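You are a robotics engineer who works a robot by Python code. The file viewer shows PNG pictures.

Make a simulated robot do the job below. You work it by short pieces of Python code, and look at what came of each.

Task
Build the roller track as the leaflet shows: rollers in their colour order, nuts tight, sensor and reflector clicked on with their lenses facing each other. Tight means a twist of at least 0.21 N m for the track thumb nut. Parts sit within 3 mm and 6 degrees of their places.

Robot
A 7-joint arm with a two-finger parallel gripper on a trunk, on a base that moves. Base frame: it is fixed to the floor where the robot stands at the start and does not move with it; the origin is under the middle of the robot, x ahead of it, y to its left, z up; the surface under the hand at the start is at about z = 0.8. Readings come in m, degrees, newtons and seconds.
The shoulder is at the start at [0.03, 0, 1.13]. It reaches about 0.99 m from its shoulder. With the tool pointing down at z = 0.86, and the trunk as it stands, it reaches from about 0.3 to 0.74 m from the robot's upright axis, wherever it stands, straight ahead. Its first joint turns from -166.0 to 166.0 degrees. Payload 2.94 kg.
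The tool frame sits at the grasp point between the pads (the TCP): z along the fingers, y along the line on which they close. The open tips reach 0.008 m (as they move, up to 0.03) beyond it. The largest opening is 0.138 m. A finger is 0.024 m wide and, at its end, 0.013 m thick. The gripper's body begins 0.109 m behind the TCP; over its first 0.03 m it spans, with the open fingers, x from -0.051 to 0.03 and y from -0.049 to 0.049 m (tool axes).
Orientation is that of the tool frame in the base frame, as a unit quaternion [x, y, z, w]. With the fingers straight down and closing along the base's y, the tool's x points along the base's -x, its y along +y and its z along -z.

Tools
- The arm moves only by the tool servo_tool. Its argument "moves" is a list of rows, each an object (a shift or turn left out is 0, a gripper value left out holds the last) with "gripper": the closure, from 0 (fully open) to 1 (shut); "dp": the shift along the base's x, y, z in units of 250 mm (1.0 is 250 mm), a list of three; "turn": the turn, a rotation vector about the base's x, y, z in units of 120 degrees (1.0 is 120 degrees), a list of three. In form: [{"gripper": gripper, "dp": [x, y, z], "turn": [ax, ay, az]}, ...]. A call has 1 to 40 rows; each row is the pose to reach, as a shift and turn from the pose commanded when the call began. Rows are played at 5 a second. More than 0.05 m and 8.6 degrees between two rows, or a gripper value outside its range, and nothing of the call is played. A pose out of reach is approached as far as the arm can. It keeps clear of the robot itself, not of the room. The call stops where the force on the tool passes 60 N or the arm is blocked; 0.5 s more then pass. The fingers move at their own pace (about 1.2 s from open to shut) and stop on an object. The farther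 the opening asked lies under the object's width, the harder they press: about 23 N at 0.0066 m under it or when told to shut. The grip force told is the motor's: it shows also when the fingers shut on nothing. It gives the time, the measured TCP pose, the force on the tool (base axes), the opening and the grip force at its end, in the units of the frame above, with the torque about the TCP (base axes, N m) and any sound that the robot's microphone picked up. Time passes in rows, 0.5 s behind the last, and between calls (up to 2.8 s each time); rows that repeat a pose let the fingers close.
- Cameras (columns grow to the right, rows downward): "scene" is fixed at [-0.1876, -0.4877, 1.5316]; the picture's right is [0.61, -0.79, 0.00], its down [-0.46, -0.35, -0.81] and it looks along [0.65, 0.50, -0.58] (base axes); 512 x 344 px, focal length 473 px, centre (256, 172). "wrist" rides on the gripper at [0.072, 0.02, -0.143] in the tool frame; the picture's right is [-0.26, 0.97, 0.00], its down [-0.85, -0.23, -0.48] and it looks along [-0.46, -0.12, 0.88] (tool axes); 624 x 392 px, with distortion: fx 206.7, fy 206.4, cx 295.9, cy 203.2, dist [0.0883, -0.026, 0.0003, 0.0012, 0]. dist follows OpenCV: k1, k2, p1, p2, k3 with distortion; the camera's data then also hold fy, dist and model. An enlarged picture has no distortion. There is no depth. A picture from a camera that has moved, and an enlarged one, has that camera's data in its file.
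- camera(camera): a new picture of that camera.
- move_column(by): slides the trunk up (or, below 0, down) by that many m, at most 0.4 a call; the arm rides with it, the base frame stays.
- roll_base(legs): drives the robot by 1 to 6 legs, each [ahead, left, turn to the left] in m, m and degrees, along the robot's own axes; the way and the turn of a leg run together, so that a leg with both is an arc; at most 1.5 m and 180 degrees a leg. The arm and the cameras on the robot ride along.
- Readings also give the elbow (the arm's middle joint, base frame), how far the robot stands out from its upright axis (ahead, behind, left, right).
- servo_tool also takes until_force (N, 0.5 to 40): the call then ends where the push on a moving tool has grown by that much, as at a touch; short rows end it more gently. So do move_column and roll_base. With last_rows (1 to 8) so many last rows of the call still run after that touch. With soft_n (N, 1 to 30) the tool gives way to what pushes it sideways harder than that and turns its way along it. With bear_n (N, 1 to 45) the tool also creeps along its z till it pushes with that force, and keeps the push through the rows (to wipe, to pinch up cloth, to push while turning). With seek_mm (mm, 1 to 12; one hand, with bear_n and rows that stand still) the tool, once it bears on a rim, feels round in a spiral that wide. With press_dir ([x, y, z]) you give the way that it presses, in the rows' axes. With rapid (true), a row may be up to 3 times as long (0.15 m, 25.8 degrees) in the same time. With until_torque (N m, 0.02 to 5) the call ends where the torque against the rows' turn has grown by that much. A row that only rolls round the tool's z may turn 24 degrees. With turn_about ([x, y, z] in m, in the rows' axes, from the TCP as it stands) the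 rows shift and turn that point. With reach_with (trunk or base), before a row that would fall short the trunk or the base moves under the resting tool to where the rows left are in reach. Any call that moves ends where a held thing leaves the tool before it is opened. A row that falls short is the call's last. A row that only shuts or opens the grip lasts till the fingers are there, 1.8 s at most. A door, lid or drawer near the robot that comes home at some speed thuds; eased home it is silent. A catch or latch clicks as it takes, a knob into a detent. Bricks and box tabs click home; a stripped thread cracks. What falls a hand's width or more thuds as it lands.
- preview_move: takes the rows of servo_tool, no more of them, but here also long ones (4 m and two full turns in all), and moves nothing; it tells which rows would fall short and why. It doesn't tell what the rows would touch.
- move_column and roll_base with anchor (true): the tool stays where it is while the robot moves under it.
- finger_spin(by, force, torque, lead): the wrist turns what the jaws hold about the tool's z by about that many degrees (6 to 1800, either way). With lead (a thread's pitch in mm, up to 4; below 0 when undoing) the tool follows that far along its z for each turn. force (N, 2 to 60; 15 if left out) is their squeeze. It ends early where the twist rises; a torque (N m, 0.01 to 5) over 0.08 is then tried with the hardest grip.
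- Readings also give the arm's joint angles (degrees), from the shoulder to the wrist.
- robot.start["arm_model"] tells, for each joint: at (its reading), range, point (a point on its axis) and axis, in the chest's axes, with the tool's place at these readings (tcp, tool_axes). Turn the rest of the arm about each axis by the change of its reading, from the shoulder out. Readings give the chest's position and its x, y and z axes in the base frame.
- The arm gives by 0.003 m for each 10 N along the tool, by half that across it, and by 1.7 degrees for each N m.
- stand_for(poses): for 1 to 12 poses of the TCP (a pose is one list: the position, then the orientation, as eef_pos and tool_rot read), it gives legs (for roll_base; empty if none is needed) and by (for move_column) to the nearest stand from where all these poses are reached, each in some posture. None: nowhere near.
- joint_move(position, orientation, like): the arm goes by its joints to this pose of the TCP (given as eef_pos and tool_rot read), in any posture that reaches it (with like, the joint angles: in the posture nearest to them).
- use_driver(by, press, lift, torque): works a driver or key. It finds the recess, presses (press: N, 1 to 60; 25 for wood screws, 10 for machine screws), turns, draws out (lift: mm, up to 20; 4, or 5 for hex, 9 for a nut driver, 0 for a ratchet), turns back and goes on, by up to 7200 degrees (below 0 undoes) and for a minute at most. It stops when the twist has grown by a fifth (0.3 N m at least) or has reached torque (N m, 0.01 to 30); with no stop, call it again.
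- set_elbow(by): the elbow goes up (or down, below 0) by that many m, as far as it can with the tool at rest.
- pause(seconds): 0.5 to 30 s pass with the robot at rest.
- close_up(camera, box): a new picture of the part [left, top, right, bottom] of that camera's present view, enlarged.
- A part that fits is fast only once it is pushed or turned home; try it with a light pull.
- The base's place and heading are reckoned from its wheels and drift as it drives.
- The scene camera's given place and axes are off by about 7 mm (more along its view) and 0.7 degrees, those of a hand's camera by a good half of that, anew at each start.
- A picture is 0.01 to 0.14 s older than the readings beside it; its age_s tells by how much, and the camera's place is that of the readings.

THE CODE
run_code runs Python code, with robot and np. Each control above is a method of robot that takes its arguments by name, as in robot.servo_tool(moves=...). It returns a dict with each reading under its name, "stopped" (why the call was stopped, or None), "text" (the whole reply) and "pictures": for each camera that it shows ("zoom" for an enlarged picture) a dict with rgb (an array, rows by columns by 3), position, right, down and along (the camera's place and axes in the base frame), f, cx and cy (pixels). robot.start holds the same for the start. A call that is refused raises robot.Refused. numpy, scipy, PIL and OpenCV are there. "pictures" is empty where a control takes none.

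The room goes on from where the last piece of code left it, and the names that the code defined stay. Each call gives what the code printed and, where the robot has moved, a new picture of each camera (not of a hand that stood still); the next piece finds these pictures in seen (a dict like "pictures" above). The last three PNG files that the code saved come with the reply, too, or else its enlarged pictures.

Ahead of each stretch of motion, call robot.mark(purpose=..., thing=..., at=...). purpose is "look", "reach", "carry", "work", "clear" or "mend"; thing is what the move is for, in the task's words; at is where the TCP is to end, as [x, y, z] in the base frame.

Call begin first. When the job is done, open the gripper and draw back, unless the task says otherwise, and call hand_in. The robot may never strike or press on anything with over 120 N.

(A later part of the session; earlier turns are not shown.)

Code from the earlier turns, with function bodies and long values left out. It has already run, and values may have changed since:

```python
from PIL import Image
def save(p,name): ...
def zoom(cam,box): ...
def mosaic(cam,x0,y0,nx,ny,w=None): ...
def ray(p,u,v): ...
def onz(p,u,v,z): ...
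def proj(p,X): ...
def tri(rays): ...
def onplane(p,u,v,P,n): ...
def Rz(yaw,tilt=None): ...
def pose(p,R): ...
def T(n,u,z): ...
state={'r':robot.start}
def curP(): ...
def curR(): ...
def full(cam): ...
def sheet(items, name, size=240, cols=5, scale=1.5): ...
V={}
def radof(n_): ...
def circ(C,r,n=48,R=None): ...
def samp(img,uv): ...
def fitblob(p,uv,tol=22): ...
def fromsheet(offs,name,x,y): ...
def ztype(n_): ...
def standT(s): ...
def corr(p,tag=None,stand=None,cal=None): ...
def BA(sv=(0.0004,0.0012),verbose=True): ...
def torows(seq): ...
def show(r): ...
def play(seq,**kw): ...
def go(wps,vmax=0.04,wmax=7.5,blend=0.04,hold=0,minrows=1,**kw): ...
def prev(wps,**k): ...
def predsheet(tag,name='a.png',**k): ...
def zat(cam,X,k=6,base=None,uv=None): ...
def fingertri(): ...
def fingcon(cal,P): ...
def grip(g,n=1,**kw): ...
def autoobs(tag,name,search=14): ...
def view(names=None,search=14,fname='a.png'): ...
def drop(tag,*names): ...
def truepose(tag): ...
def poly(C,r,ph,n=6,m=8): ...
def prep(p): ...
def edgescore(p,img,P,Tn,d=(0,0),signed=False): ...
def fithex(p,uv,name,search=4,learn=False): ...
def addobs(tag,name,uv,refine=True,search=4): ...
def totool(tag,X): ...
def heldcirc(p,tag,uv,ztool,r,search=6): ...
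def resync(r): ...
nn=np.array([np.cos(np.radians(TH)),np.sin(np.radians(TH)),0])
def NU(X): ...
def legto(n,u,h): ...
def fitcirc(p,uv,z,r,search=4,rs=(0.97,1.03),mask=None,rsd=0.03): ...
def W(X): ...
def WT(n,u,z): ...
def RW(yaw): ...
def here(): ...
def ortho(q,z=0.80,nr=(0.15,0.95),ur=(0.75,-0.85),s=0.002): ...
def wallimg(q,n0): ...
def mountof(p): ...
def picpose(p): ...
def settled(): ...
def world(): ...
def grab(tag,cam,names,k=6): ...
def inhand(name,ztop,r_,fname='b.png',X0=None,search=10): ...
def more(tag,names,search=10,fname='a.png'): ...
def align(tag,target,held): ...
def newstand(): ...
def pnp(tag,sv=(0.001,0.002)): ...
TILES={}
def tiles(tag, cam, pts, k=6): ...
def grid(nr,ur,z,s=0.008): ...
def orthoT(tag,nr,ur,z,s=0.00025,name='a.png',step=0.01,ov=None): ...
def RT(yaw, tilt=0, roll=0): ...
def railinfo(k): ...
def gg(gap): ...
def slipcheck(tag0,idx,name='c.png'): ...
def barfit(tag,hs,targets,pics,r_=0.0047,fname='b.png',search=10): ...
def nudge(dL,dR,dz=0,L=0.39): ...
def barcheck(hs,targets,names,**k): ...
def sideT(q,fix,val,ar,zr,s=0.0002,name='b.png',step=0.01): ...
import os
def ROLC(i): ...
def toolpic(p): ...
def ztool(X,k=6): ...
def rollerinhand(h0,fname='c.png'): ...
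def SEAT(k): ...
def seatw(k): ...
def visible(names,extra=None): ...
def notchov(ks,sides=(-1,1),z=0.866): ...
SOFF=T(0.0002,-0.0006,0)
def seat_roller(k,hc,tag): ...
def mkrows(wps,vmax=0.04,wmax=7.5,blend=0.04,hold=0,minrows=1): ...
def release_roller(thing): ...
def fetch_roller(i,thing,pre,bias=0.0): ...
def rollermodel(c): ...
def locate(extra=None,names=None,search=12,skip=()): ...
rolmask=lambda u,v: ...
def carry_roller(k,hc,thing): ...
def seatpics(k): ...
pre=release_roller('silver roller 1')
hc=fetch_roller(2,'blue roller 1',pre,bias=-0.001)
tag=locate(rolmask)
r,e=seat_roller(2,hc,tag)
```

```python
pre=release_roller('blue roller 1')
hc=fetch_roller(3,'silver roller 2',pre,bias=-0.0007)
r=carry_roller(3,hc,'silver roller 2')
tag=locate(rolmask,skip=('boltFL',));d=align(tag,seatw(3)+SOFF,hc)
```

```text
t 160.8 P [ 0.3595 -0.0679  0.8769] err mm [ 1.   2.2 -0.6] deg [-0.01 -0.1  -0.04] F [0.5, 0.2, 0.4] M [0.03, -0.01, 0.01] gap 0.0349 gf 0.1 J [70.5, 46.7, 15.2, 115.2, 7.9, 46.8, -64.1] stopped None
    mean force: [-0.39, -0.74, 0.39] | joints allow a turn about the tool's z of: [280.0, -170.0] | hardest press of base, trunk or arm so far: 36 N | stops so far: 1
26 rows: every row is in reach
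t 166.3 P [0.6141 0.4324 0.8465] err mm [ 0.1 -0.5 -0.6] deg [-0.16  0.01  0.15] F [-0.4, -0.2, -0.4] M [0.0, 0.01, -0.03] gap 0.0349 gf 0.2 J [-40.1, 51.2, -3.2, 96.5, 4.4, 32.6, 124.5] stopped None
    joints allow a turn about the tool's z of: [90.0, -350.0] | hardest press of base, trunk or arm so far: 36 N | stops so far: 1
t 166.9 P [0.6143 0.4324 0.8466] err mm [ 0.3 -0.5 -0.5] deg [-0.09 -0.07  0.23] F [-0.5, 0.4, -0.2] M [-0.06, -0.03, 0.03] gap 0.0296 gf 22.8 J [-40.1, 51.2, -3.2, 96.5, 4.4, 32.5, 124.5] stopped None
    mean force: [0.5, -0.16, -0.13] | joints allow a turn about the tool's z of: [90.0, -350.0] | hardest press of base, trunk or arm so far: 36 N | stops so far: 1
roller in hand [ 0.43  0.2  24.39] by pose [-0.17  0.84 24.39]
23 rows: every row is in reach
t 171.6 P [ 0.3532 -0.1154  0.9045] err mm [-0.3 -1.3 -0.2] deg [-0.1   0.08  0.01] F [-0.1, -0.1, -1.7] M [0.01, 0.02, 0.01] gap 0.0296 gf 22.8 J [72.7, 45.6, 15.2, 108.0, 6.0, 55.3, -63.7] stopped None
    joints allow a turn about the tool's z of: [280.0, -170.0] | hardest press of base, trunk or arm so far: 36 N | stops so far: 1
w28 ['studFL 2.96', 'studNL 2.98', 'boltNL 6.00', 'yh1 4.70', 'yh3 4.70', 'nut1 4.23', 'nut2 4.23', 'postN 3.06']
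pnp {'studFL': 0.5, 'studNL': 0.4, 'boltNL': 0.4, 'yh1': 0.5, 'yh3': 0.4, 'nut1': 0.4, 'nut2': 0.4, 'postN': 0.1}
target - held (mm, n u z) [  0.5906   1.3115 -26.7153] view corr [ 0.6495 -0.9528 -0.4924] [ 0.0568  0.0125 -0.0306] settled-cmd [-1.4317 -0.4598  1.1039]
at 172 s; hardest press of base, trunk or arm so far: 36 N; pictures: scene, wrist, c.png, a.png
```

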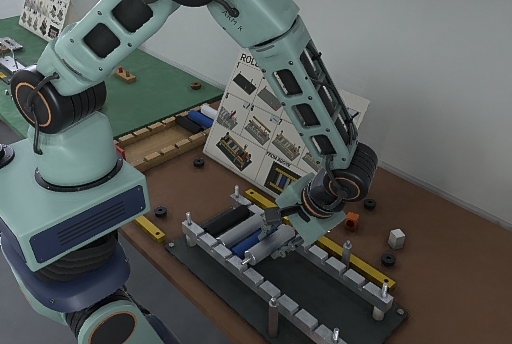

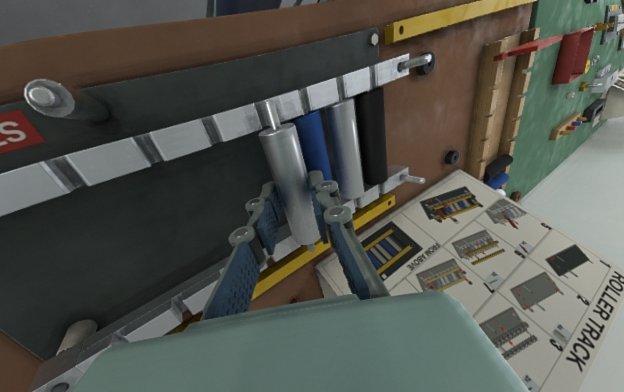

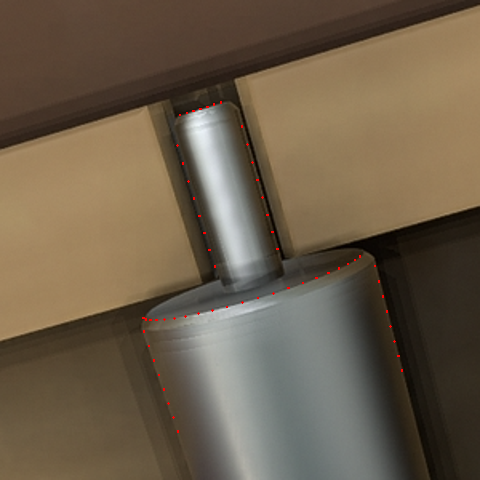

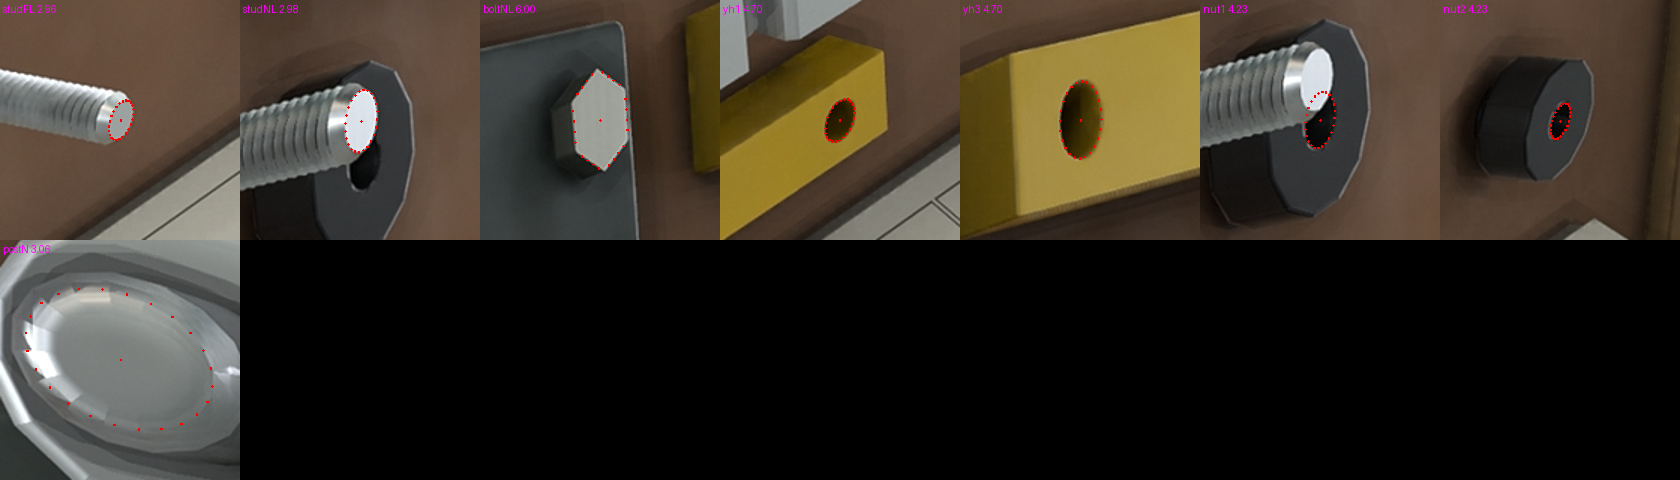

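```python
hc[2]=0.0233
r,e=seat_roller(3,hc,tag);seatpics(3)
```

```text
target - held (mm, n u z) [  0.5857   1.887  -27.6413] view corr [ 0.6495 -0.9528 -0.4924] [ 0.0568  0.0125 -0.0306] settled-cmd [-1.4317 -0.4598  1.1039]
axis yaw 0.4003519543072292 pitch -0.05616118997499471
t 173.6 P [ 0.3532 -0.1122  0.8772] err mm [-1.2  0.1  0.7] deg [-0.23 -0.13 -0.05] F [-0.8, -2.3, 2.7] M [-0.02, -0.06, 0.06] gap 0.0296 gf 22.8 J [72.3, 49.1, 14.7, 107.6, 5.7, 52.2, -64.3] stopped None
    joints allow a turn about the tool's z of: [280.0, -160.0] | hardest press of base, trunk or arm so far: 36 N | stops so far: 1
roller - seat [ 0.34  0.86 -0.98]
at 174 s; hardest press of base, trunk or arm so far: 36 N; pictures: scene, wrist, a.png
```

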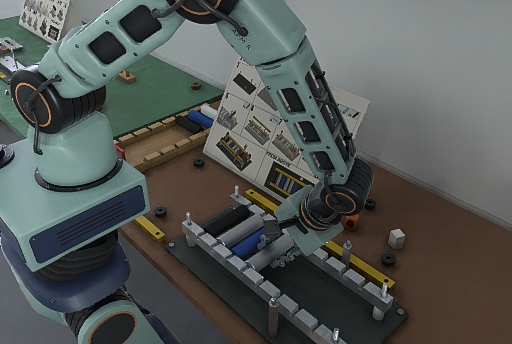

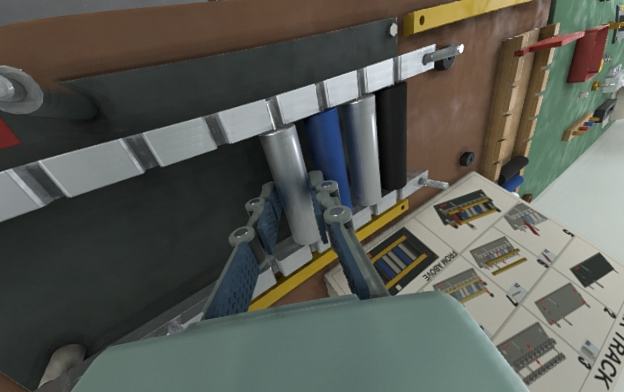

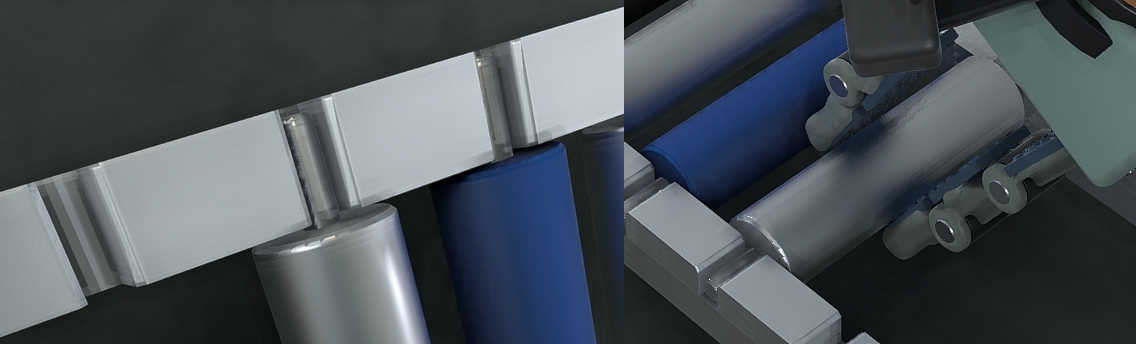

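```python
pre=release_roller('silver roller 2')
hc=fetch_roller(6,'silver roller 3',pre,bias=0.0005)
hc[2]=(hc[2]+(curP()[2]-0.8243)+0.0228)/3
r=carry_roller(4,hc,'silver roller 3')
tag=locate(rolmask,skip=('boltFL','postN','nut1'));d=align(tag,seatw(4)+SOFF,hc)
```

```text
t 174.8 P [ 0.3531 -0.1122  0.8772] err mm [-1.3  0.1  0.7] deg [-0.23 -0.13 -0.05] F [-0.1, -0.1, -0.4] M [0.0, -0.01, -0.04] gap 0.0348 gf 0.2 J [72.3, 49.2, 14.7, 107.6, 5.7, 52.2, -64.3] stopped None
    mean force: [-0.1, -0.15, -0.17] | joints allow a turn about the tool's z of: [280.0, -160.0] | hardest press of base, trunk or arm so far: 36 N | stops so far: 1
30 rows: every row is in reach
t 181.2 P [0.7626 0.4107 0.8482] err mm [-0.9  0.3  1.1] deg [0.   0.   0.07] F [1.1, -0.5, 0.0] M [0.02, -0.01, 0.03] gap 0.0348 gf 0.0 J [-32.1, 67.3, -5.4, 60.5, 6.4, 52.4, 116.1] stopped None
    joints allow a turn about the tool's z of: [70.0, -320.0] | hardest press of base, trunk or arm so far: 36 N | stops so far: 1
t 182.0 P [0.7625 0.4106 0.8482] err mm [-1.   0.2  1.1] deg [0.   0.   0.07] F [-0.5, 0.6, 0.1] M [-0.05, 0.02, 0.0] gap 0.0298 gf 23.1 J [-32.0, 67.3, -5.4, 60.6, 6.4, 52.4, 116.1] stopped None
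    mean force: [-0.16, -0.08, 0.28] | joints allow a turn about the tool's z of: [70.0, -320.0] | hardest press of base, trunk or arm so far: 36 N | stops so far: 1
roller in hand [ 1.38  0.4  22.22] by pose [ 0.78  0.33 22.22]
28 rows: every row is in reach
t 187.8 P [ 0.3482 -0.1559  0.9037] err mm [0.4 1.1 0.2] deg [ 0.04  0.13 -0.21] F [0.3, 0.3, -1.8] M [-0.01, 0.05, 0.01] gap 0.0298 gf 22.7 J [73.4, 49.1, 14.0, 99.9, 4.9, 60.3, -64.5] stopped None
    joints allow a turn about the tool's z of: [280.0, -160.0] | hardest press of base, trunk or arm so far: 36 N | stops so far: 1
w29 ['studFL 2.97', 'studNL 2.97', 'boltNL 6.00', 'yh1 4.70', 'yh3 4.71', 'nut2 4.23']
pnp {'studFL': 0.2, 'studNL': 0.4, 'boltNL': 0.3, 'yh1': 0.4, 'yh3': 0.1, 'nut2': 0.2}
target - held (mm, n u z) [ -0.1266  -0.9097 -26.1437] view corr [ 0.6325 -0.7174 -0.1194] [-0.0266 -0.0191 -0.0915] settled-cmd [-0.5428  1.4945  0.0755]
at 188 s; hardest press of base, trunk or arm so far: 36 N; pictures: scene, wrist, c.png, a.png
```

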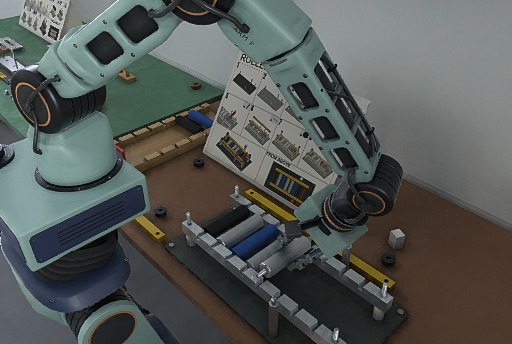

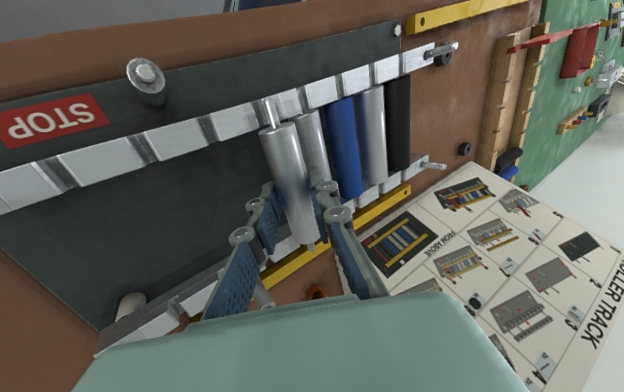

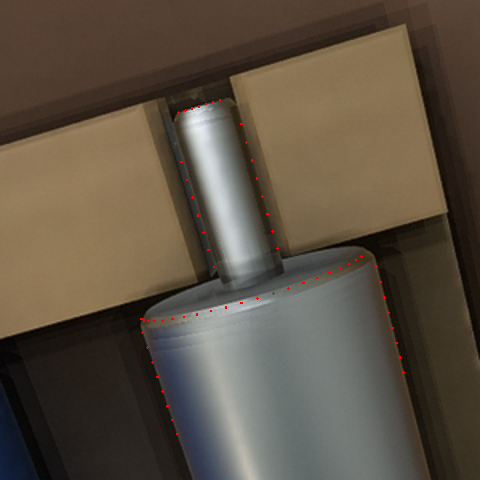

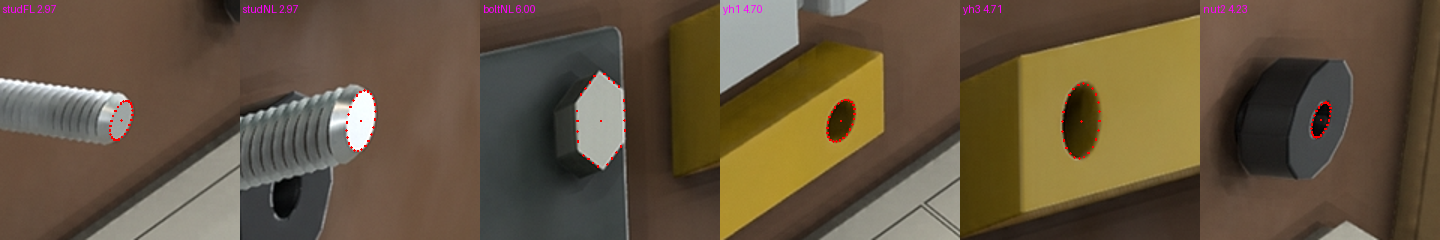

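```python
r,e=seat_roller(4,hc,tag);seatpics(4);os.replace('a.png','b.png')
assert abs(e[2])<2.5
pre=release_roller('silver roller 3')
hc=fetch_roller(5,'blue roller 2',pre,bias=0.0005)
hc[2]=(hc[2]+(curP()[2]-0.8243)+0.0228)/3
r=carry_roller(5,hc,'blue roller 2')
tag=locate(rolmask,skip=('boltFL','nut1'));d=align(tag,seatw(5)+SOFF,hc)
```

```text
target - held (mm, n u z) [ -0.1266  -0.9097 -26.1437] view corr [ 0.6325 -0.7174 -0.1194] [-0.0266 -0.0191 -0.0915] settled-cmd [-0.5428  1.4945  0.0755]
axis yaw 0.18469073332495403 pitch -0.09612474998911903
t 189.7 P [ 0.3471 -0.1571  0.8778] err mm [-0.4  0.8  1. ] deg [-0.12 -0.13  0.05] F [0.6, 0.8, -0.9] M [-0.01, -0.09, 0.04] gap 0.0298 gf 22.6 J [73.1, 52.5, 13.5, 98.7, 4.3, 58.2, -65.3] stopped None
    joints allow a turn about the tool's z of: [280.0, -160.0] | hardest press of base, trunk or arm so far: 36 N | stops so far: 1
roller - seat [-0.91 -0.35 -0.34]
t 190.2 P [ 0.3463 -0.1566  0.8766] err mm [-1.2  1.3 -0.2] deg [-0.12 -0.13  0.05] F [-0.8, -0.2, 0.3] M [0.0, -0.02, 0.03] gap 0.0347 gf 0.1 J [73.1, 52.6, 13.5, 98.7, 4.3, 58.1, -65.3] stopped None
    mean force: [-0.28, -0.12, 0.34] | joints allow a turn about the tool's z of: [280.0, -160.0] | hardest press of base, trunk or arm so far: 36 N | stops so far: 1
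30 rows: every row is in reach
t 196.5 P [0.7145 0.417  0.8481] err mm [ 0.4 -0.8  1. ] deg [-0.09 -0.07  0.31] F [0.1, -0.4, 0.1] M [0.0, -0.04, 0.0] gap 0.0347 gf 0.0 J [-34.7, 60.5, -4.7, 75.2, 5.6, 44.5, 118.2] stopped None
    joints allow a turn about the tool's z of: [80.0, -330.0] | hardest press of base, trunk or arm so far: 36 N | stops so far: 1
t 197.3 P [0.7145 0.417  0.8483] err mm [ 0.4 -0.8  1.2] deg [-0.09 -0.07  0.31] F [0.4, 0.1, -0.9] M [0.09, -0.02, 0.02] gap 0.03 gf 22.6 J [-34.7, 60.4, -4.7, 75.3, 5.6, 44.5, 118.2] stopped None
    mean force: [-0.06, -0.11, 0.27] | joints allow a turn about the tool's z of: [80.0, -330.0] | hardest press of base, trunk or arm so far: 36 N | stops so far: 1
roller in hand [ 1.55  0.2  25.  ] by pose [ 0.15  1.45 25.  ]
27 rows: every row is in reach
t 203.2 P [ 0.3392 -0.2002  0.9033] err mm [-1.9  0.8 -1. ] deg [-0.23 -0.1  -0.16] F [0.0, 0.3, -1.5] M [-0.02, 0.0, 0.0] gap 0.03 gf 22.6 J [76.7, 53.5, 16.6, 90.6, 0.6, 65.8, -63.4] stopped None
    joints allow a turn about the tool's z of: [280.0, -150.0] | hardest press of base, trunk or arm so far: 36 N | stops so far: 1
w30 ['studFL 2.96', 'studNL 2.96', 'studNR 2.93', 'boltNL 6.00', 'boltFR 6.00', 'boltNR 6.00', 'yh1 4.69', 'yh3 4.69', 'nut2 4.23', 'postF 2.98', 'postN 2.98']
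pnp {'studFL': 0.4, 'studNL': 0.7, 'studNR': 1.6, 'boltNL': 0.3, 'boltFR': 12.6, 'boltNR': 1.5, 'yh1': 0.8, 'yh3': 0.2, 'nut2': 0.8, 'postF': 0.6, 'postN': 2.1}
drop boltFR
pnp {'studFL': 0.4, 'studNL': 0.7, 'studNR': 0.6, 'boltNL': 0.2, 'boltNR': 2.4, 'yh1': 0.8, 'yh3': 0.2, 'nut2': 0.7, 'postF': 0.3, 'postN': 1.7}
drop boltNR
pnp {'studFL': 0.2, 'studNL': 0.5, 'studNR': 0.6, 'boltNL': 0.4, 'yh1': 0.4, 'yh3': 0.1, 'nut2': 0.2, 'postF': 0.3, 'postN': 1.2}
target - held (mm, n u z) [  1.6852  -0.1615 -24.3869] view corr [-0.7378 -1.0837 -0.08  ] [0.0505 0.065  0.0199] settled-cmd [-0.7844  1.2949 -1.5256]
at 203 s; hardest press of base, trunk or arm so far: 36 N; pictures: scene, wrist, b.png, c.png, a.png
```

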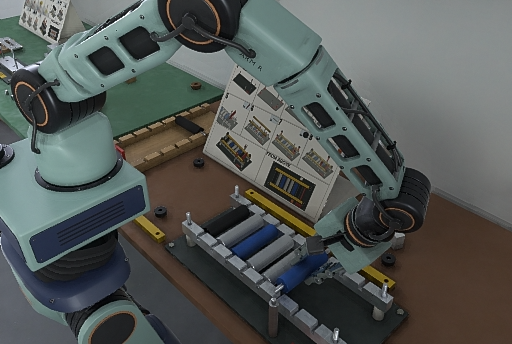

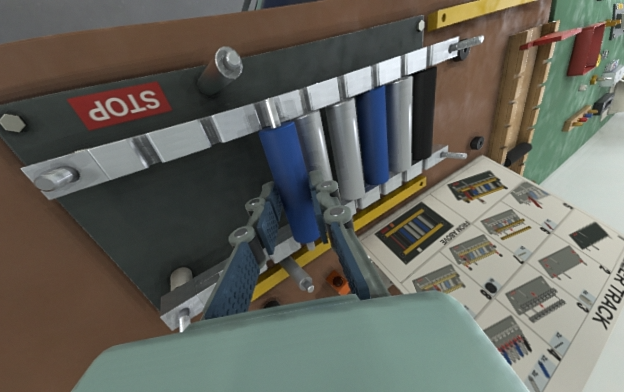

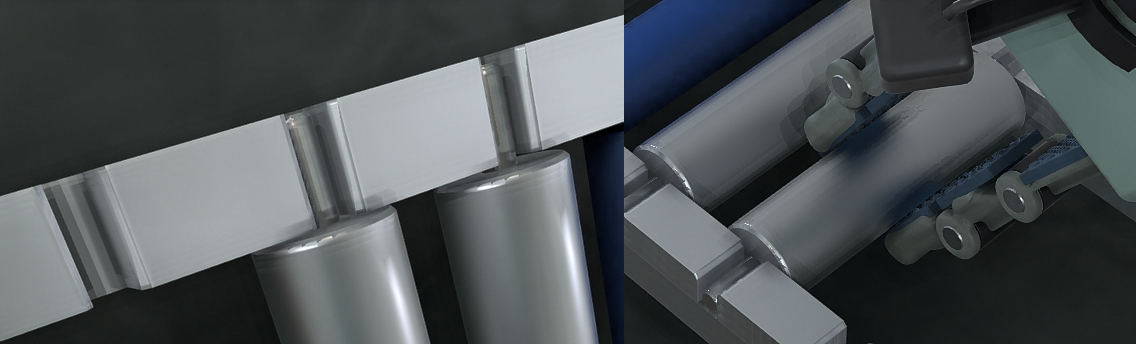

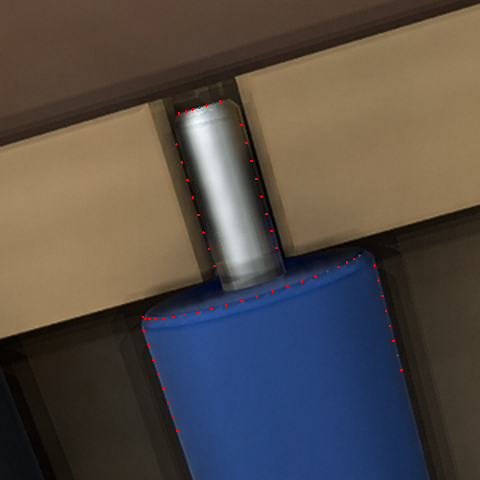

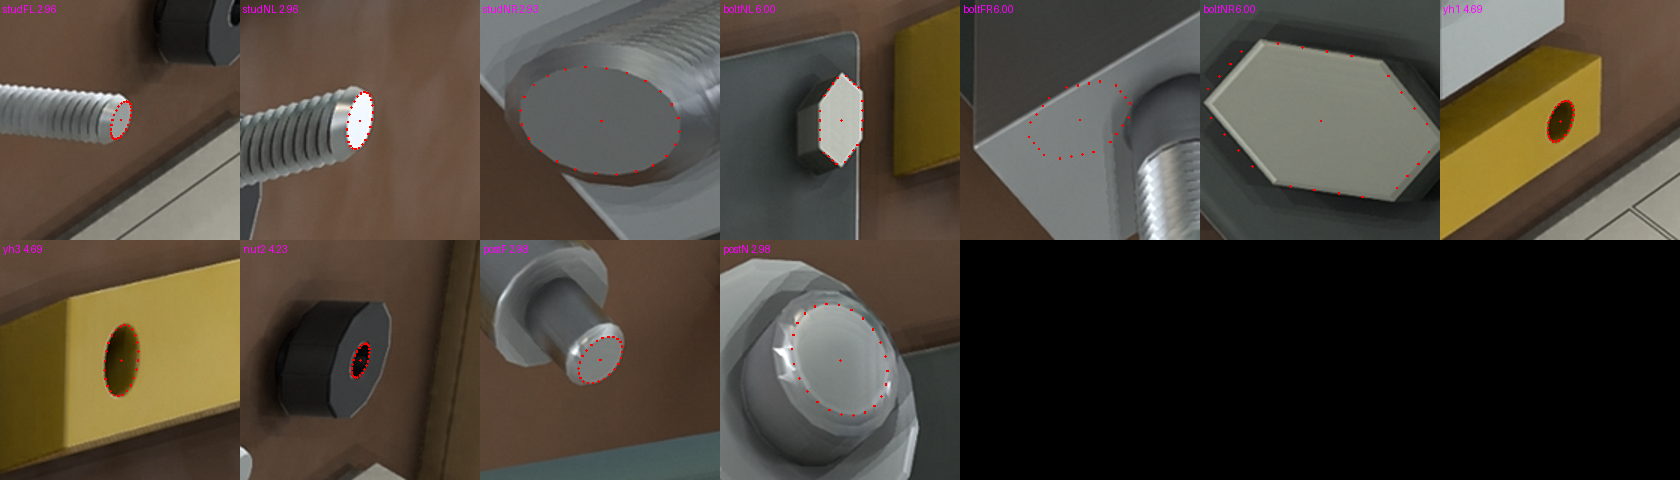

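```python
r,e=seat_roller(5,hc,tag);seatpics(5);os.replace('a.png','b.png')
assert abs(e[2])<2.5
pre=release_roller('blue roller 2')
hc=fetch_roller(4,'black roller 2',pre,bias=0.0)
hc[2]=(hc[2]+(curP()[2]-0.8243)+0.0228)/3
r=carry_roller(6,hc,'black roller 2')
tag=locate(rolmask,skip=('boltFL','nut1','boltFR'));d=align(tag,seatw(6)+SOFF,hc)
```

```text
target - held (mm, n u z) [  1.6852  -0.1615 -24.3869] view corr [-0.7378 -1.0837 -0.08  ] [0.0505 0.065  0.0199] settled-cmd [-0.7844  1.2949 -1.5256]
axis yaw 0.3194301971172092 pitch 0.05801320282915993
t 205.2 P [ 0.3412 -0.2009  0.88  ] err mm [-1.6  0.5  0.6] deg [-0.14 -0.39 -0.  ] F [0.7, -0.9, -1.0] M [0.01, -0.01, 0.01] gap 0.03 gf 22.7 J [76.3, 56.6, 16.3, 89.3, 0.4, 64.3, -63.9] stopped None
    joints allow a turn about the tool's z of: [280.0, -150.0] | hardest press of base, trunk or arm so far: 36 N | stops so far: 1
roller - seat [1.25 0.71 1.54]
t 205.8 P [ 0.3413 -0.2009  0.8798] err mm [-1.5  0.5  0.4] deg [-0.14 -0.39 -0.  ] F [1.0, -0.2, -0.2] M [0.0, 0.01, -0.01] gap 0.0349 gf 0.0 J [76.3, 56.6, 16.3, 89.3, 0.4, 64.3, -63.9] stopped None
    mean force: [-0.01, -0.14, -0.69] | joints allow a turn about the tool's z of: [280.0, -150.0] | hardest press of base, trunk or arm so far: 36 N | stops so far: 1
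30 rows: every row is in reach
t 212.3 P [0.6628 0.4264 0.8459] err mm [-1.3  1.1 -1.2] deg [-0.01 -0.16  0.15] F [0.3, -0.5, 0.4] M [0.02, -0.02, 0.01] gap 0.0352 gf 0.1 J [-36.6, 55.5, -2.8, 86.8, 3.4, 37.8, 122.2] stopped None
    joints allow a turn about the tool's z of: [80.0, -340.0] | hardest press of base, trunk or arm so far: 36 N | stops so far: 1
t 212.8 P [0.6629 0.4264 0.8458] err mm [-1.2  1.1 -1.3] deg [0.   0.   0.15] F [-0.5, -1.0, -0.4] M [0.07, -0.02, 0.01] gap 0.0295 gf 22.2 J [-36.5, 55.5, -2.8, 86.7, 3.4, 37.8, 122.2] stopped None
    mean force: [0.1, 0.14, 0.45] | joints allow a turn about the tool's z of: [80.0, -340.0] | hardest press of base, trunk or arm so far: 36 N | stops so far: 1
roller in hand [ 0.42  0.6  22.11] by pose [ 0.02  0.39 22.11]
27 rows: every row is in reach
t 218.6 P [ 0.3328 -0.2428  0.9025] err mm [-0.6  0.6 -0.3] deg [-0.09  0.27  0.19] F [0.1, -0.4, -1.2] M [-0.02, 0.02, 0.0] gap 0.0295 gf 23.0 J [79.4, 58.8, 20.0, 80.0, -4.0, 72.4, -61.9] stopped None
    joints allow a turn about the tool's z of: [270.0, -140.0] | hardest press of base, trunk or arm so far: 36 N | stops so far: 1
w31 ['studFL 2.97', 'studNL 2.97', 'studNR 2.95', 'boltNL 6.00', 'boltNR 6.00', 'yh1 4.69', 'yh3 4.70', 'nut2 4.22', 'nut3 4.27', 'postN 2.98']
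pnp {'studFL': 0.2, 'studNL': 0.5, 'studNR': 0.6, 'boltNL': 0.5, 'boltNR': 0.2, 'yh1': 0.5, 'yh3': 0.2, 'nut2': 0.1, 'nut3': 0.2, 'postN': 1.2}
target - held (mm, n u z) [  1.0161  -1.0182 -25.938 ] view corr [-0.2762 -0.5357 -0.0958] [ 0.0647  0.0729 -0.0243] settled-cmd [-0.4184  1.0869 -0.2273]
at 219 s; hardest press of base, trunk or arm so far: 36 N; pictures: scene, wrist, b.png, c.png, a.png
```

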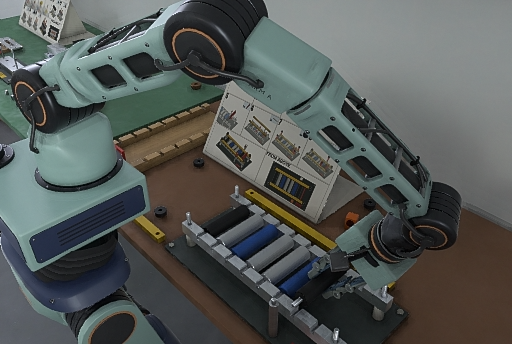

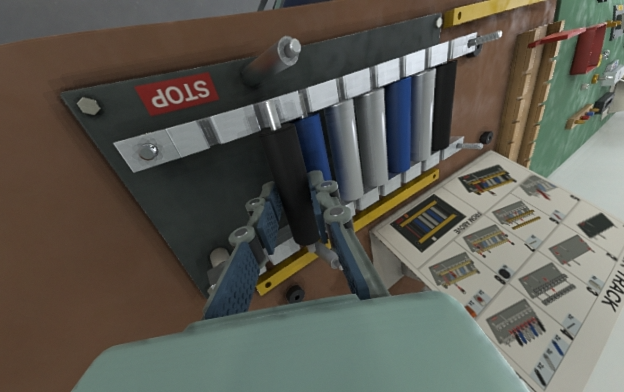

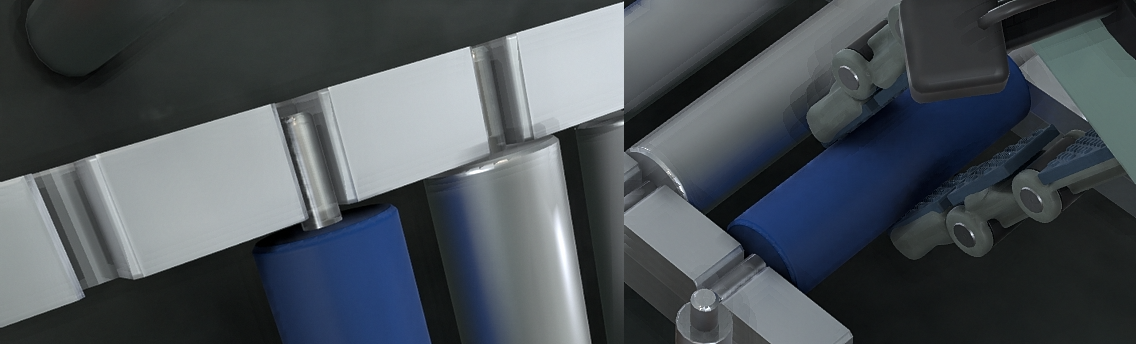

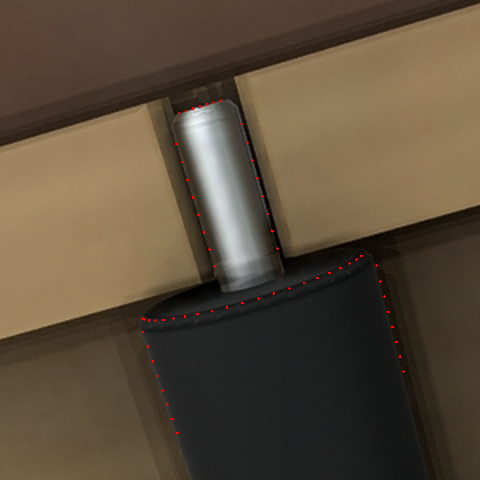

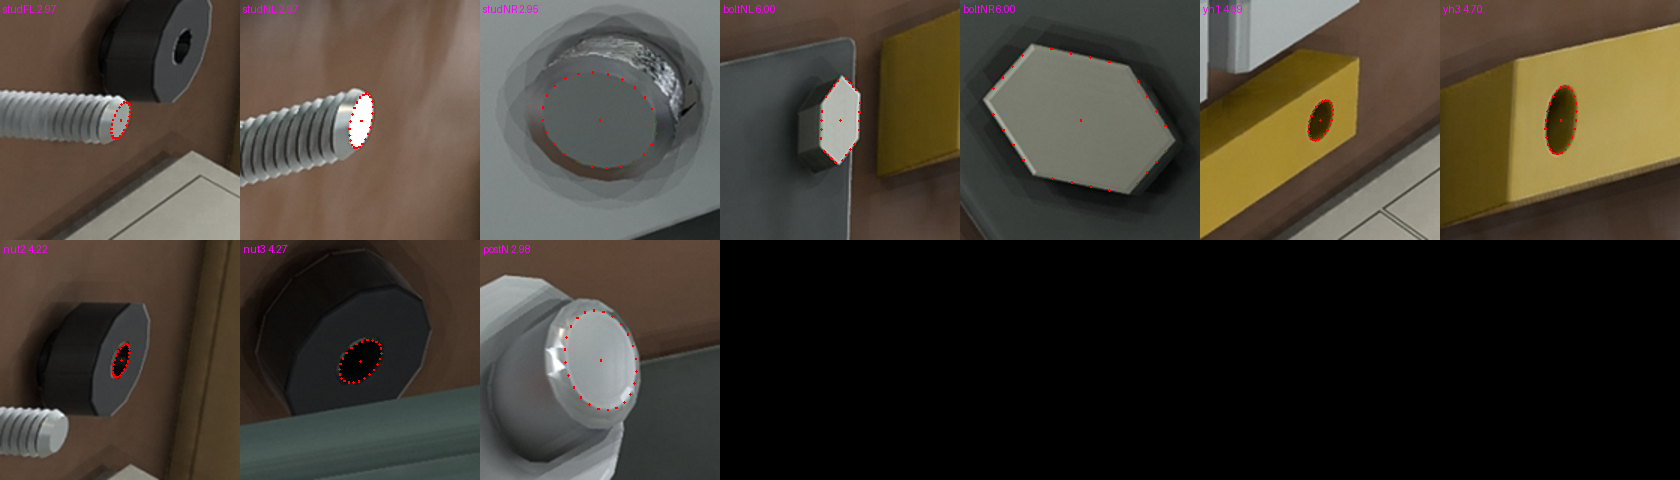

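```python
r,e=seat_roller(6,hc,tag);seatpics(6);os.replace('a.png','b.png')
assert abs(e[2])<2.5
X,e_=tri([ray(corr(V['w24']['_full'],'w24'),169,161),ray(corr(V['w13']['_full'],'w13'),16,175)]);print(NU(X),e_)
pre=release_roller('black roller 2')
Rp=RW(-90+0.4);G=WT(0.3371,0.5212,0.945)
wps=pre+[(WT(0.47,0.26,0.98),RT(-50,0,12),gg(0.03)),(G+[0,0,0.035],Rp,gg(0.028)),(G,Rp,None,0.025)]
rr_=prev(wps,blend=0.05);assert 'every row' in rr_['text']
robot.mark(purpose='reach',thing='red stop plate',at=list(G-[0,0,0.06]))
r=go(wps,blend=0.05)
tag=locate(names=['yh4','nut2','nut1','yh3'])
tiles(tag,'wrist',[T(0.337+dn,u_,z_) for dn in(-0.012,0,0.012) for u_ in np.arange(0.44,0.605,0.005) for z_ in np.arange(0.82,0.90,0.01)])
save(zat('wrist',None,2.5,uv=(290,160)),'c.png')
```

```text
target - held (mm, n u z) [  1.0161  -1.0182 -25.938 ] view corr [-0.2762 -0.5357 -0.0958] [ 0.0647  0.0729 -0.0243] settled-cmd [-0.4184  1.0869 -0.2273]
axis yaw 0.5395778584271761 pitch -0.14504707613749426
t 220.5 P [ 0.3339 -0.2446  0.8778] err mm [-0.3 -0.1  1.5] deg [0.01 0.15 0.16] F [0.2, 0.9, 0.4] M [0.04, -0.09, 0.05] gap 0.0295 gf 22.9 J [79.0, 61.9, 19.4, 78.5, -4.3, 70.9, -62.5] stopped None
    joints allow a turn about the tool's z of: [270.0, -140.0] | hardest press of base, trunk or arm so far: 36 N | stops so far: 1
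roller - seat [-0.18 -0.13  0.46]
[0.3315 0.5748 0.8613] [np.float64(0.0006163990861151269), np.float64(0.0006163990861153039)]
t 221.1 P [ 0.3337 -0.2452  0.877 ] err mm [-0.5 -0.7  0.7] deg [0.01 0.15 0.16] F [0.6, 0.0, -0.3] M [0.0, 0.0, -0.02] gap 0.0349 gf 0.1 J [79.0, 62.2, 19.4, 78.2, -4.3, 71.0, -62.5] stopped None
    mean force: [0.08, 1.35, 0.47] | joints allow a turn about the tool's z of: [270.0, -140.0] | hardest press of base, trunk or arm so far: 36 N | stops so far: 1
27 rows: every row is in reach
t 226.9 P [0.4148 0.4638 0.9446] err mm [-2.3  0.2 -0.4] deg [-0.15  0.17 -0.09] F [-0.5, 0.7, -1.1] M [-0.02, 0.01, -0.01] gap 0.029 gf 0.1 J [-51.6, 25.6, 6.0, 126.4, -5.4, 28.5, 152.1] stopped None
    joints allow a turn about the tool's z of: [70.0, -360.0] | hardest press of base, trunk or arm so far: 36 N | stops so far: 1
w32 ['yh4 4.71', 'nut2 4.28', 'nut1 4.29']
pnp {'yh4': 0.1, 'nut2': 0.2, 'nut1': 0.2}
at 227 s; hardest press of base, trunk or arm so far: 36 N; pictures: scene, wrist, b.png, a.png, c.png
```

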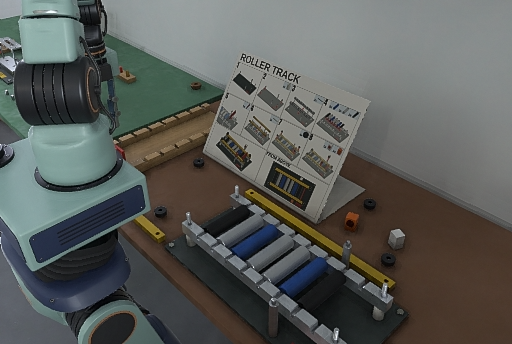

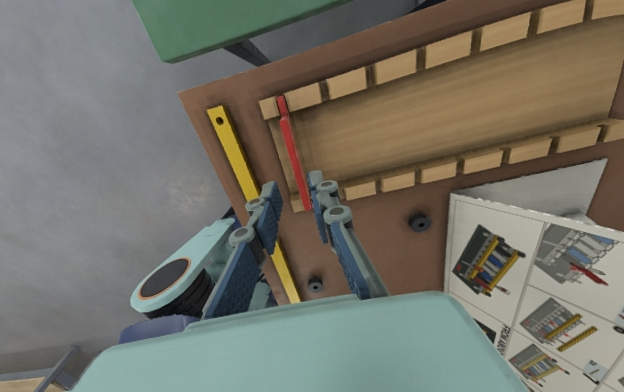

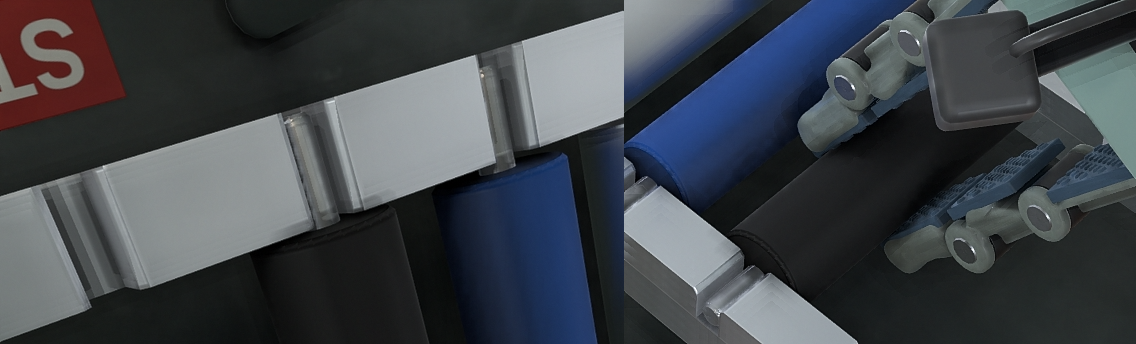

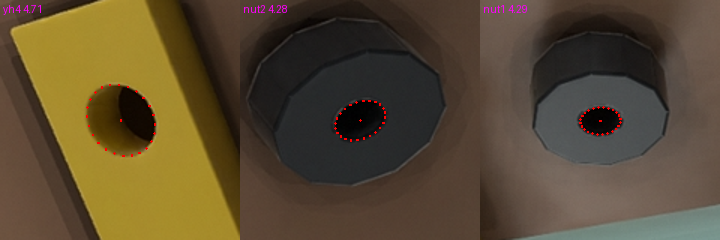

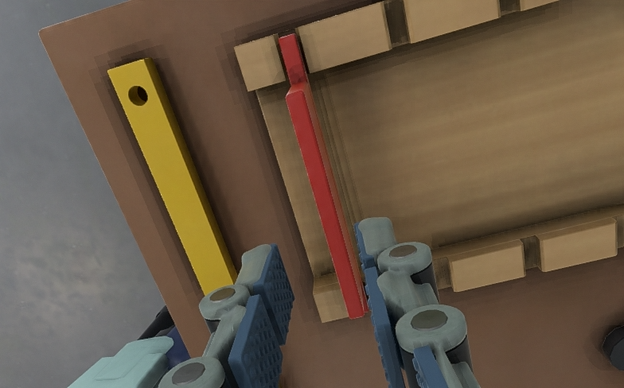

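```python
a=orthoT(tag,(0.315,0.36),(0.43,0.61),0.8613,s=0.000125,name='a.png');a=np.array(Image.open('a.png'))
b=orthoT(tag,(0.315,0.36),(0.43,0.61),0.8275,s=0.000125,name='a.png');b=np.array(Image.open('a.png'))
def sideTiles(tag,val,ar,zr,s):
    out=None
    for p in TILES[tag]:
        im=sideT(corr(p,tag),'n',val,ar,zr,s,name=None);out=im if out is None else np.where((out.sum(2)<12)[...,None],im,out)
    return out
c=sideTiles('w13',0.3395,(0.43,0.61),(0.80,0.875),0.000125)
w_=min(a.shape[1],c.shape[1]);Image.fromarray(np.vstack([a[:,:w_],b[:,:w_],c[:,:w_]])).save('a.png')
print(NU(truepose(tag)[0]))
```

```text
[0.3352 0.5219 0.9447]
at 227 s; hardest press of base, trunk or arm so far: 36 N; pictures: a.png
```

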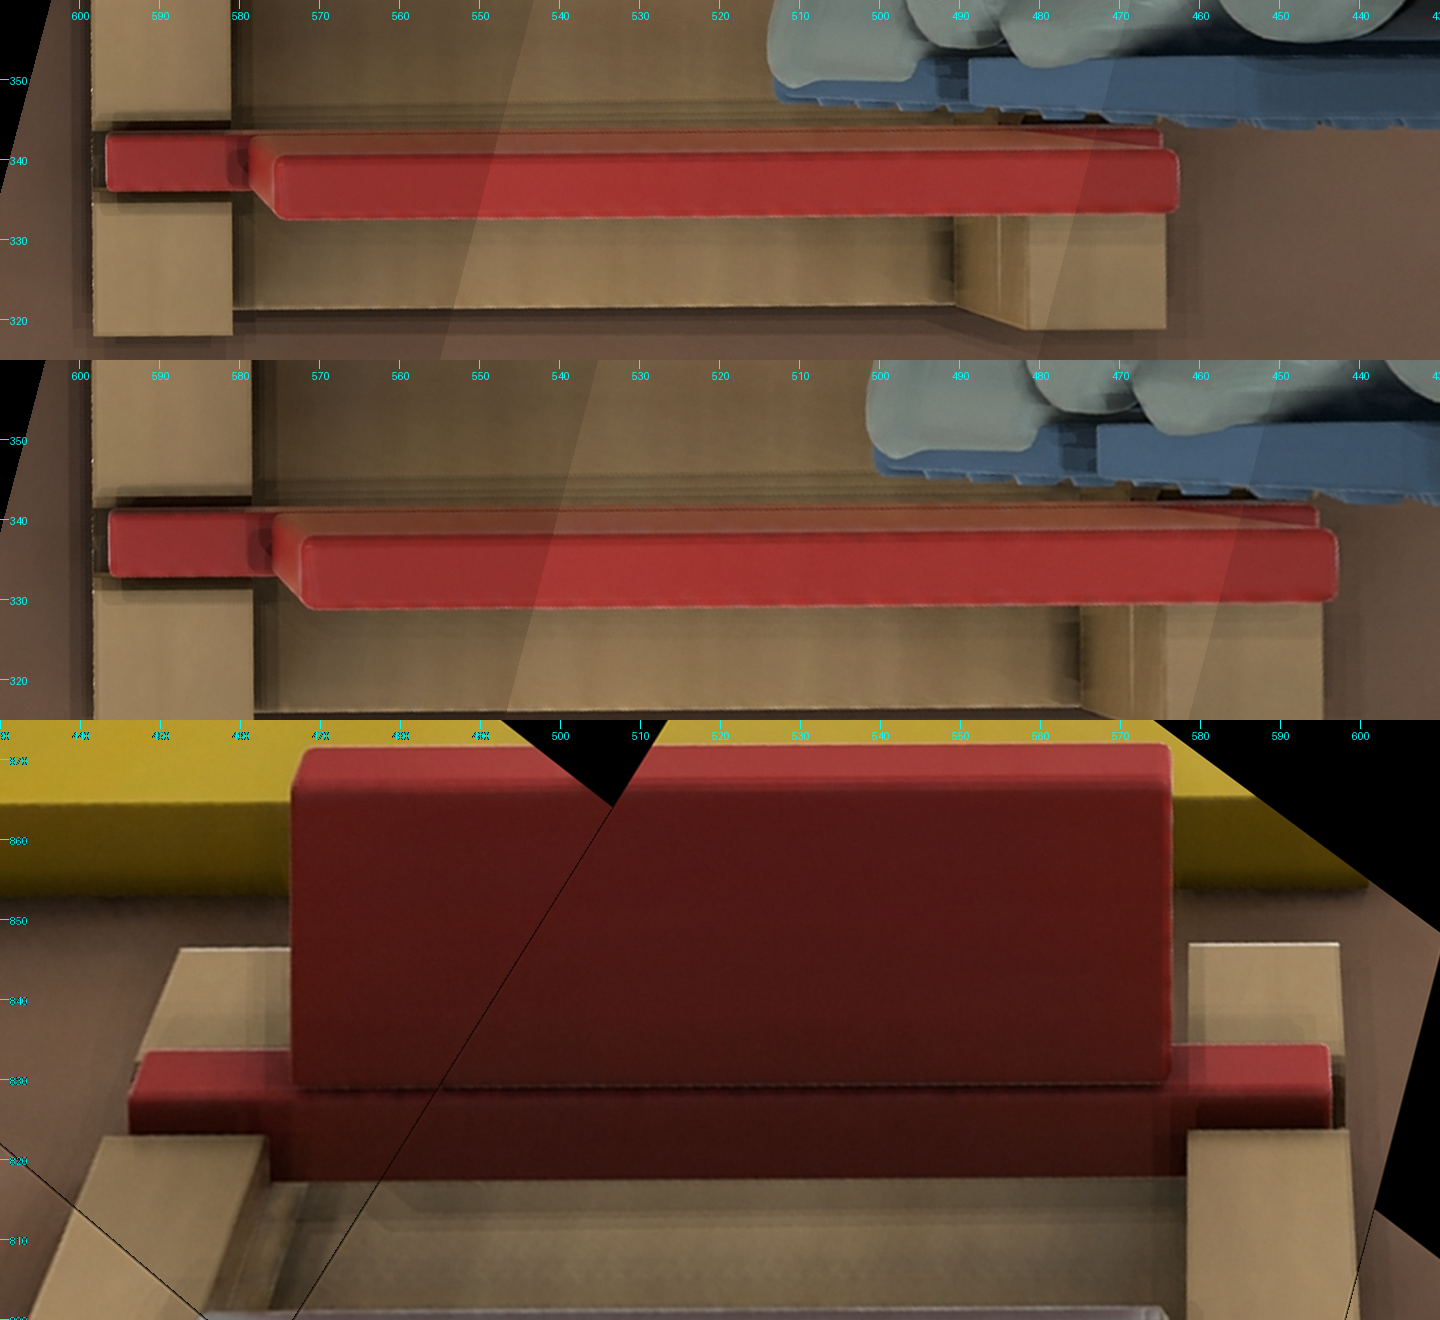

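```python
G=WT(0.3372,0.5212,0.8755)+0.001*nn
r=go([(G+[0,0,0.03],Rp,gg(0.022)),(G,Rp,None,0.018)],vmax=0.025)
r=grip(1.0)
tag=locate(names=['yh4','nut2','nut1'])
hs=totool(tag,T(0.3372,0.5212,0.8195));print(hs*1e3)
p=ztool(hs*[1,0,1]+[0.06,0,-0.02],3)
def stopmodel(c):
    pts=[]
    for y in(-0.004,0.004):
        pts+=[[x,y,-0.011] for x in np.linspace(0.056,0.075,6)]+[[x,y,-0.0485] for x in np.linspace(0.02,0.054,8)]
    pts+=[[0.075,y,-0.011] for y in np.linspace(-.004,.004,4)]+[[0.055,y,-0.0485] for y in np.linspace(-.004,.004,4)]
    return np.array(pts)+c
_=sheet([('',p,hs+[0.055,0,-0.025],stopmodel(hs*[1,0,1]))],'b.png',size=340,scale=2.5)
```

```text
t 228.4 P [0.4181 0.4651 0.8759] err mm [-0.1  1.7  0.4] deg [-0.24  0.1   0.31] F [0.0, 1.3, 1.5] M [-0.02, 0.0, 0.03] gap 0.0219 gf 0.1 J [-53.4, 36.2, 3.5, 125.5, -6.4, 18.7, 152.1] stopped None
    joints allow a turn about the tool's z of: [80.0, -360.0] | hardest press of base, trunk or arm so far: 36 N | stops so far: 1
t 229.2 P [0.418  0.465  0.8757] err mm [-0.2  1.6  0.2] deg [-0.24  0.1   0.23] F [-0.1, -0.4, -0.4] M [0.03, -0.01, -0.03] gap 0.0081 gf 23.0 J [-53.4, 36.2, 3.5, 125.6, -6.4, 18.7, 152.1] stopped None
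    mean force: [-0.05, 0.1, -0.16] | joints allow a turn about the tool's z of: [80.0, -360.0] | hardest press of base, trunk or arm so far: 36 N | stops so far: 1
w33 ['yh4 4.73', 'nut2 4.28']
pnp {'yh4': 0.1, 'nut2': 0.1}
[-0.0057 -0.9145 56.4141]
at 229 s; hardest press of base, trunk or arm so far: 36 N; pictures: scene, wrist, a.png, b.png
```

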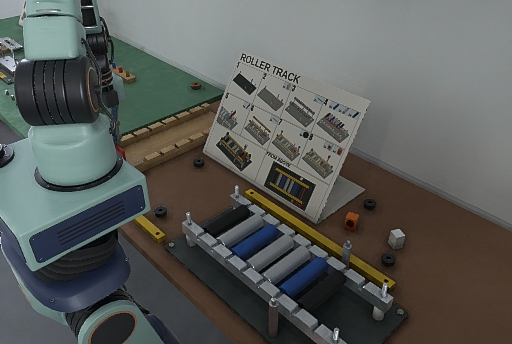

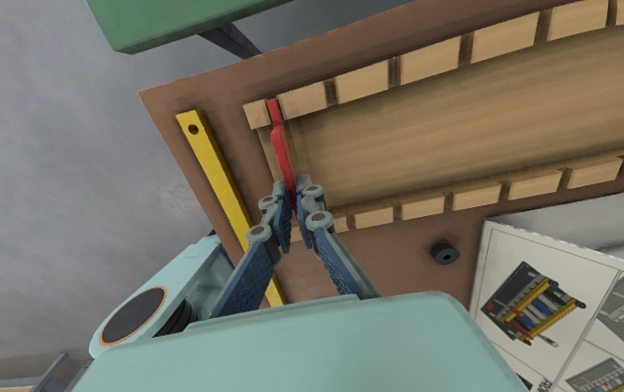

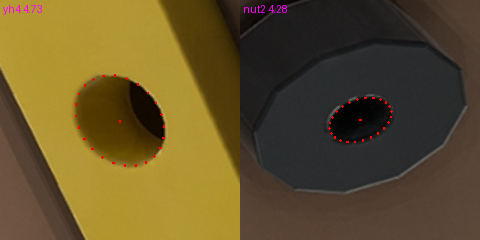

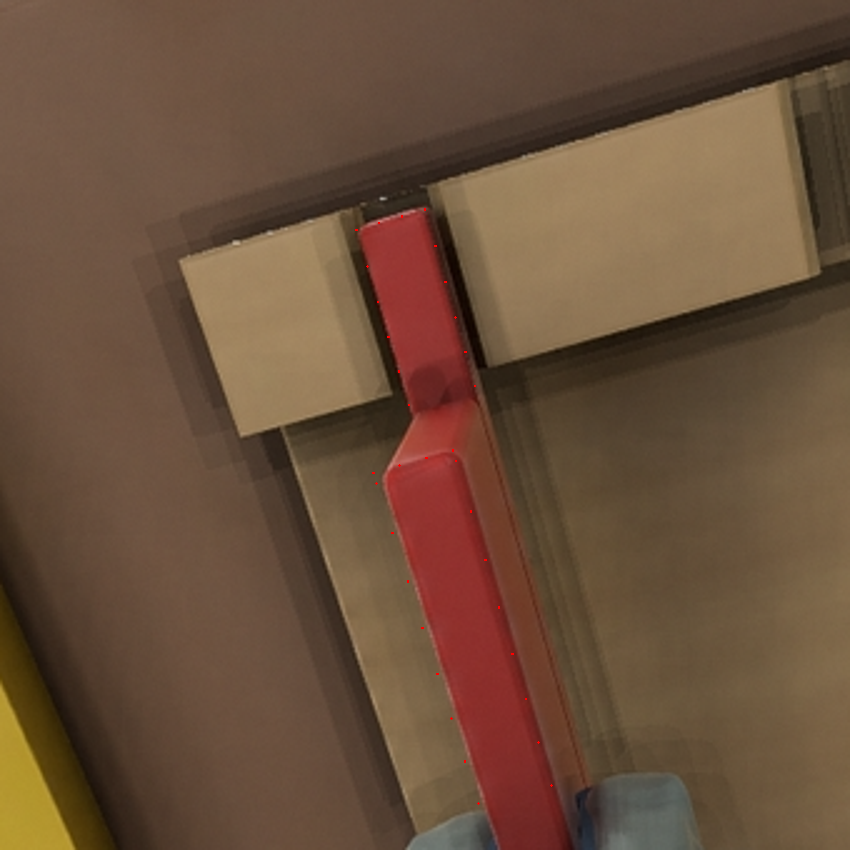

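```python
hs=hs*[1,0,1]
Rg=RW(0.4);X7=seatw(7)+SOFF;X7[2]=0.854
tgt=W(X7+[0,0,0.018])-Rg.apply(hs)
p0=state['cmdP']
wps=[(p0+[0,0,0.11],None,None),(WT(0.46,0.22,0.995),RW(-50),None),(tgt+[0,0,0.065],Rg,None),(tgt,Rg,None,0.025)]
rr_=prev(wps,blend=0.05);assert 'every row' in rr_['text']
robot.mark(purpose='carry',thing='red stop plate',at=list(tgt-[0,0,0.018]))
r=go(wps,blend=0.05)
tag=locate(rolmask,skip=('boltFL','nut1','boltFR'));d=align(tag,X7,hs)
Pt,Rt=truepose(tag)
p=zat('wrist',Pt+Rt.apply(hs+[0.06,0,-0.015]),4);ps_=zat('scene',X7+[0,0,0.02],5)
ov=np.vstack([Pt+Rt.apply(stopmodel(hs)),notchov([7])+SOFF])
_=sheet([('',corr(p,tag),Pt+Rt.apply(hs+[0.06,0,-0.015]),ov),('',corr(ps_),X7+[0,0,0.02],ov)],'b.png',size=380,scale=2.3)
```

```text
27 rows: every row is in reach
t 235.0 P [ 0.3268 -0.2736  0.9305] err mm [-1.1  1.6  2.1] deg [ 0.21 -0.25  0.09] F [-0.4, 0.6, -0.5] M [-0.04, 0.01, 0.02] gap 0.0081 gf 23.1 J [58.5, 37.9, -4.2, 105.7, 4.6, 36.8, -65.4] stopped None
    joints allow a turn about the tool's z of: [280.0, -160.0] | hardest press of base, trunk or arm so far: 36 N | stops so far: 1
w34 ['studNR 2.97', 'boltNR 6.00', 'yh1 4.72', 'postN 2.99']
pnp {'studNR': 4.4, 'boltNR': 0.2, 'yh1': 0.7, 'postN': 5.6}
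drop postN
pnp {'studNR': 0.1, 'boltNR': 0.1, 'yh1': 0.0}
target - held (mm, n u z) [  0.756   -2.0737 -19.3859] view corr [ 1.6854  0.1312 -0.37  ] [ 0.0039 -0.0256 -0.0075] settled-cmd [-2.2956  1.8758  1.727 ]
at 235 s; hardest press of base, trunk or arm so far: 36 N; pictures: scene, wrist, a.png, b.png
```

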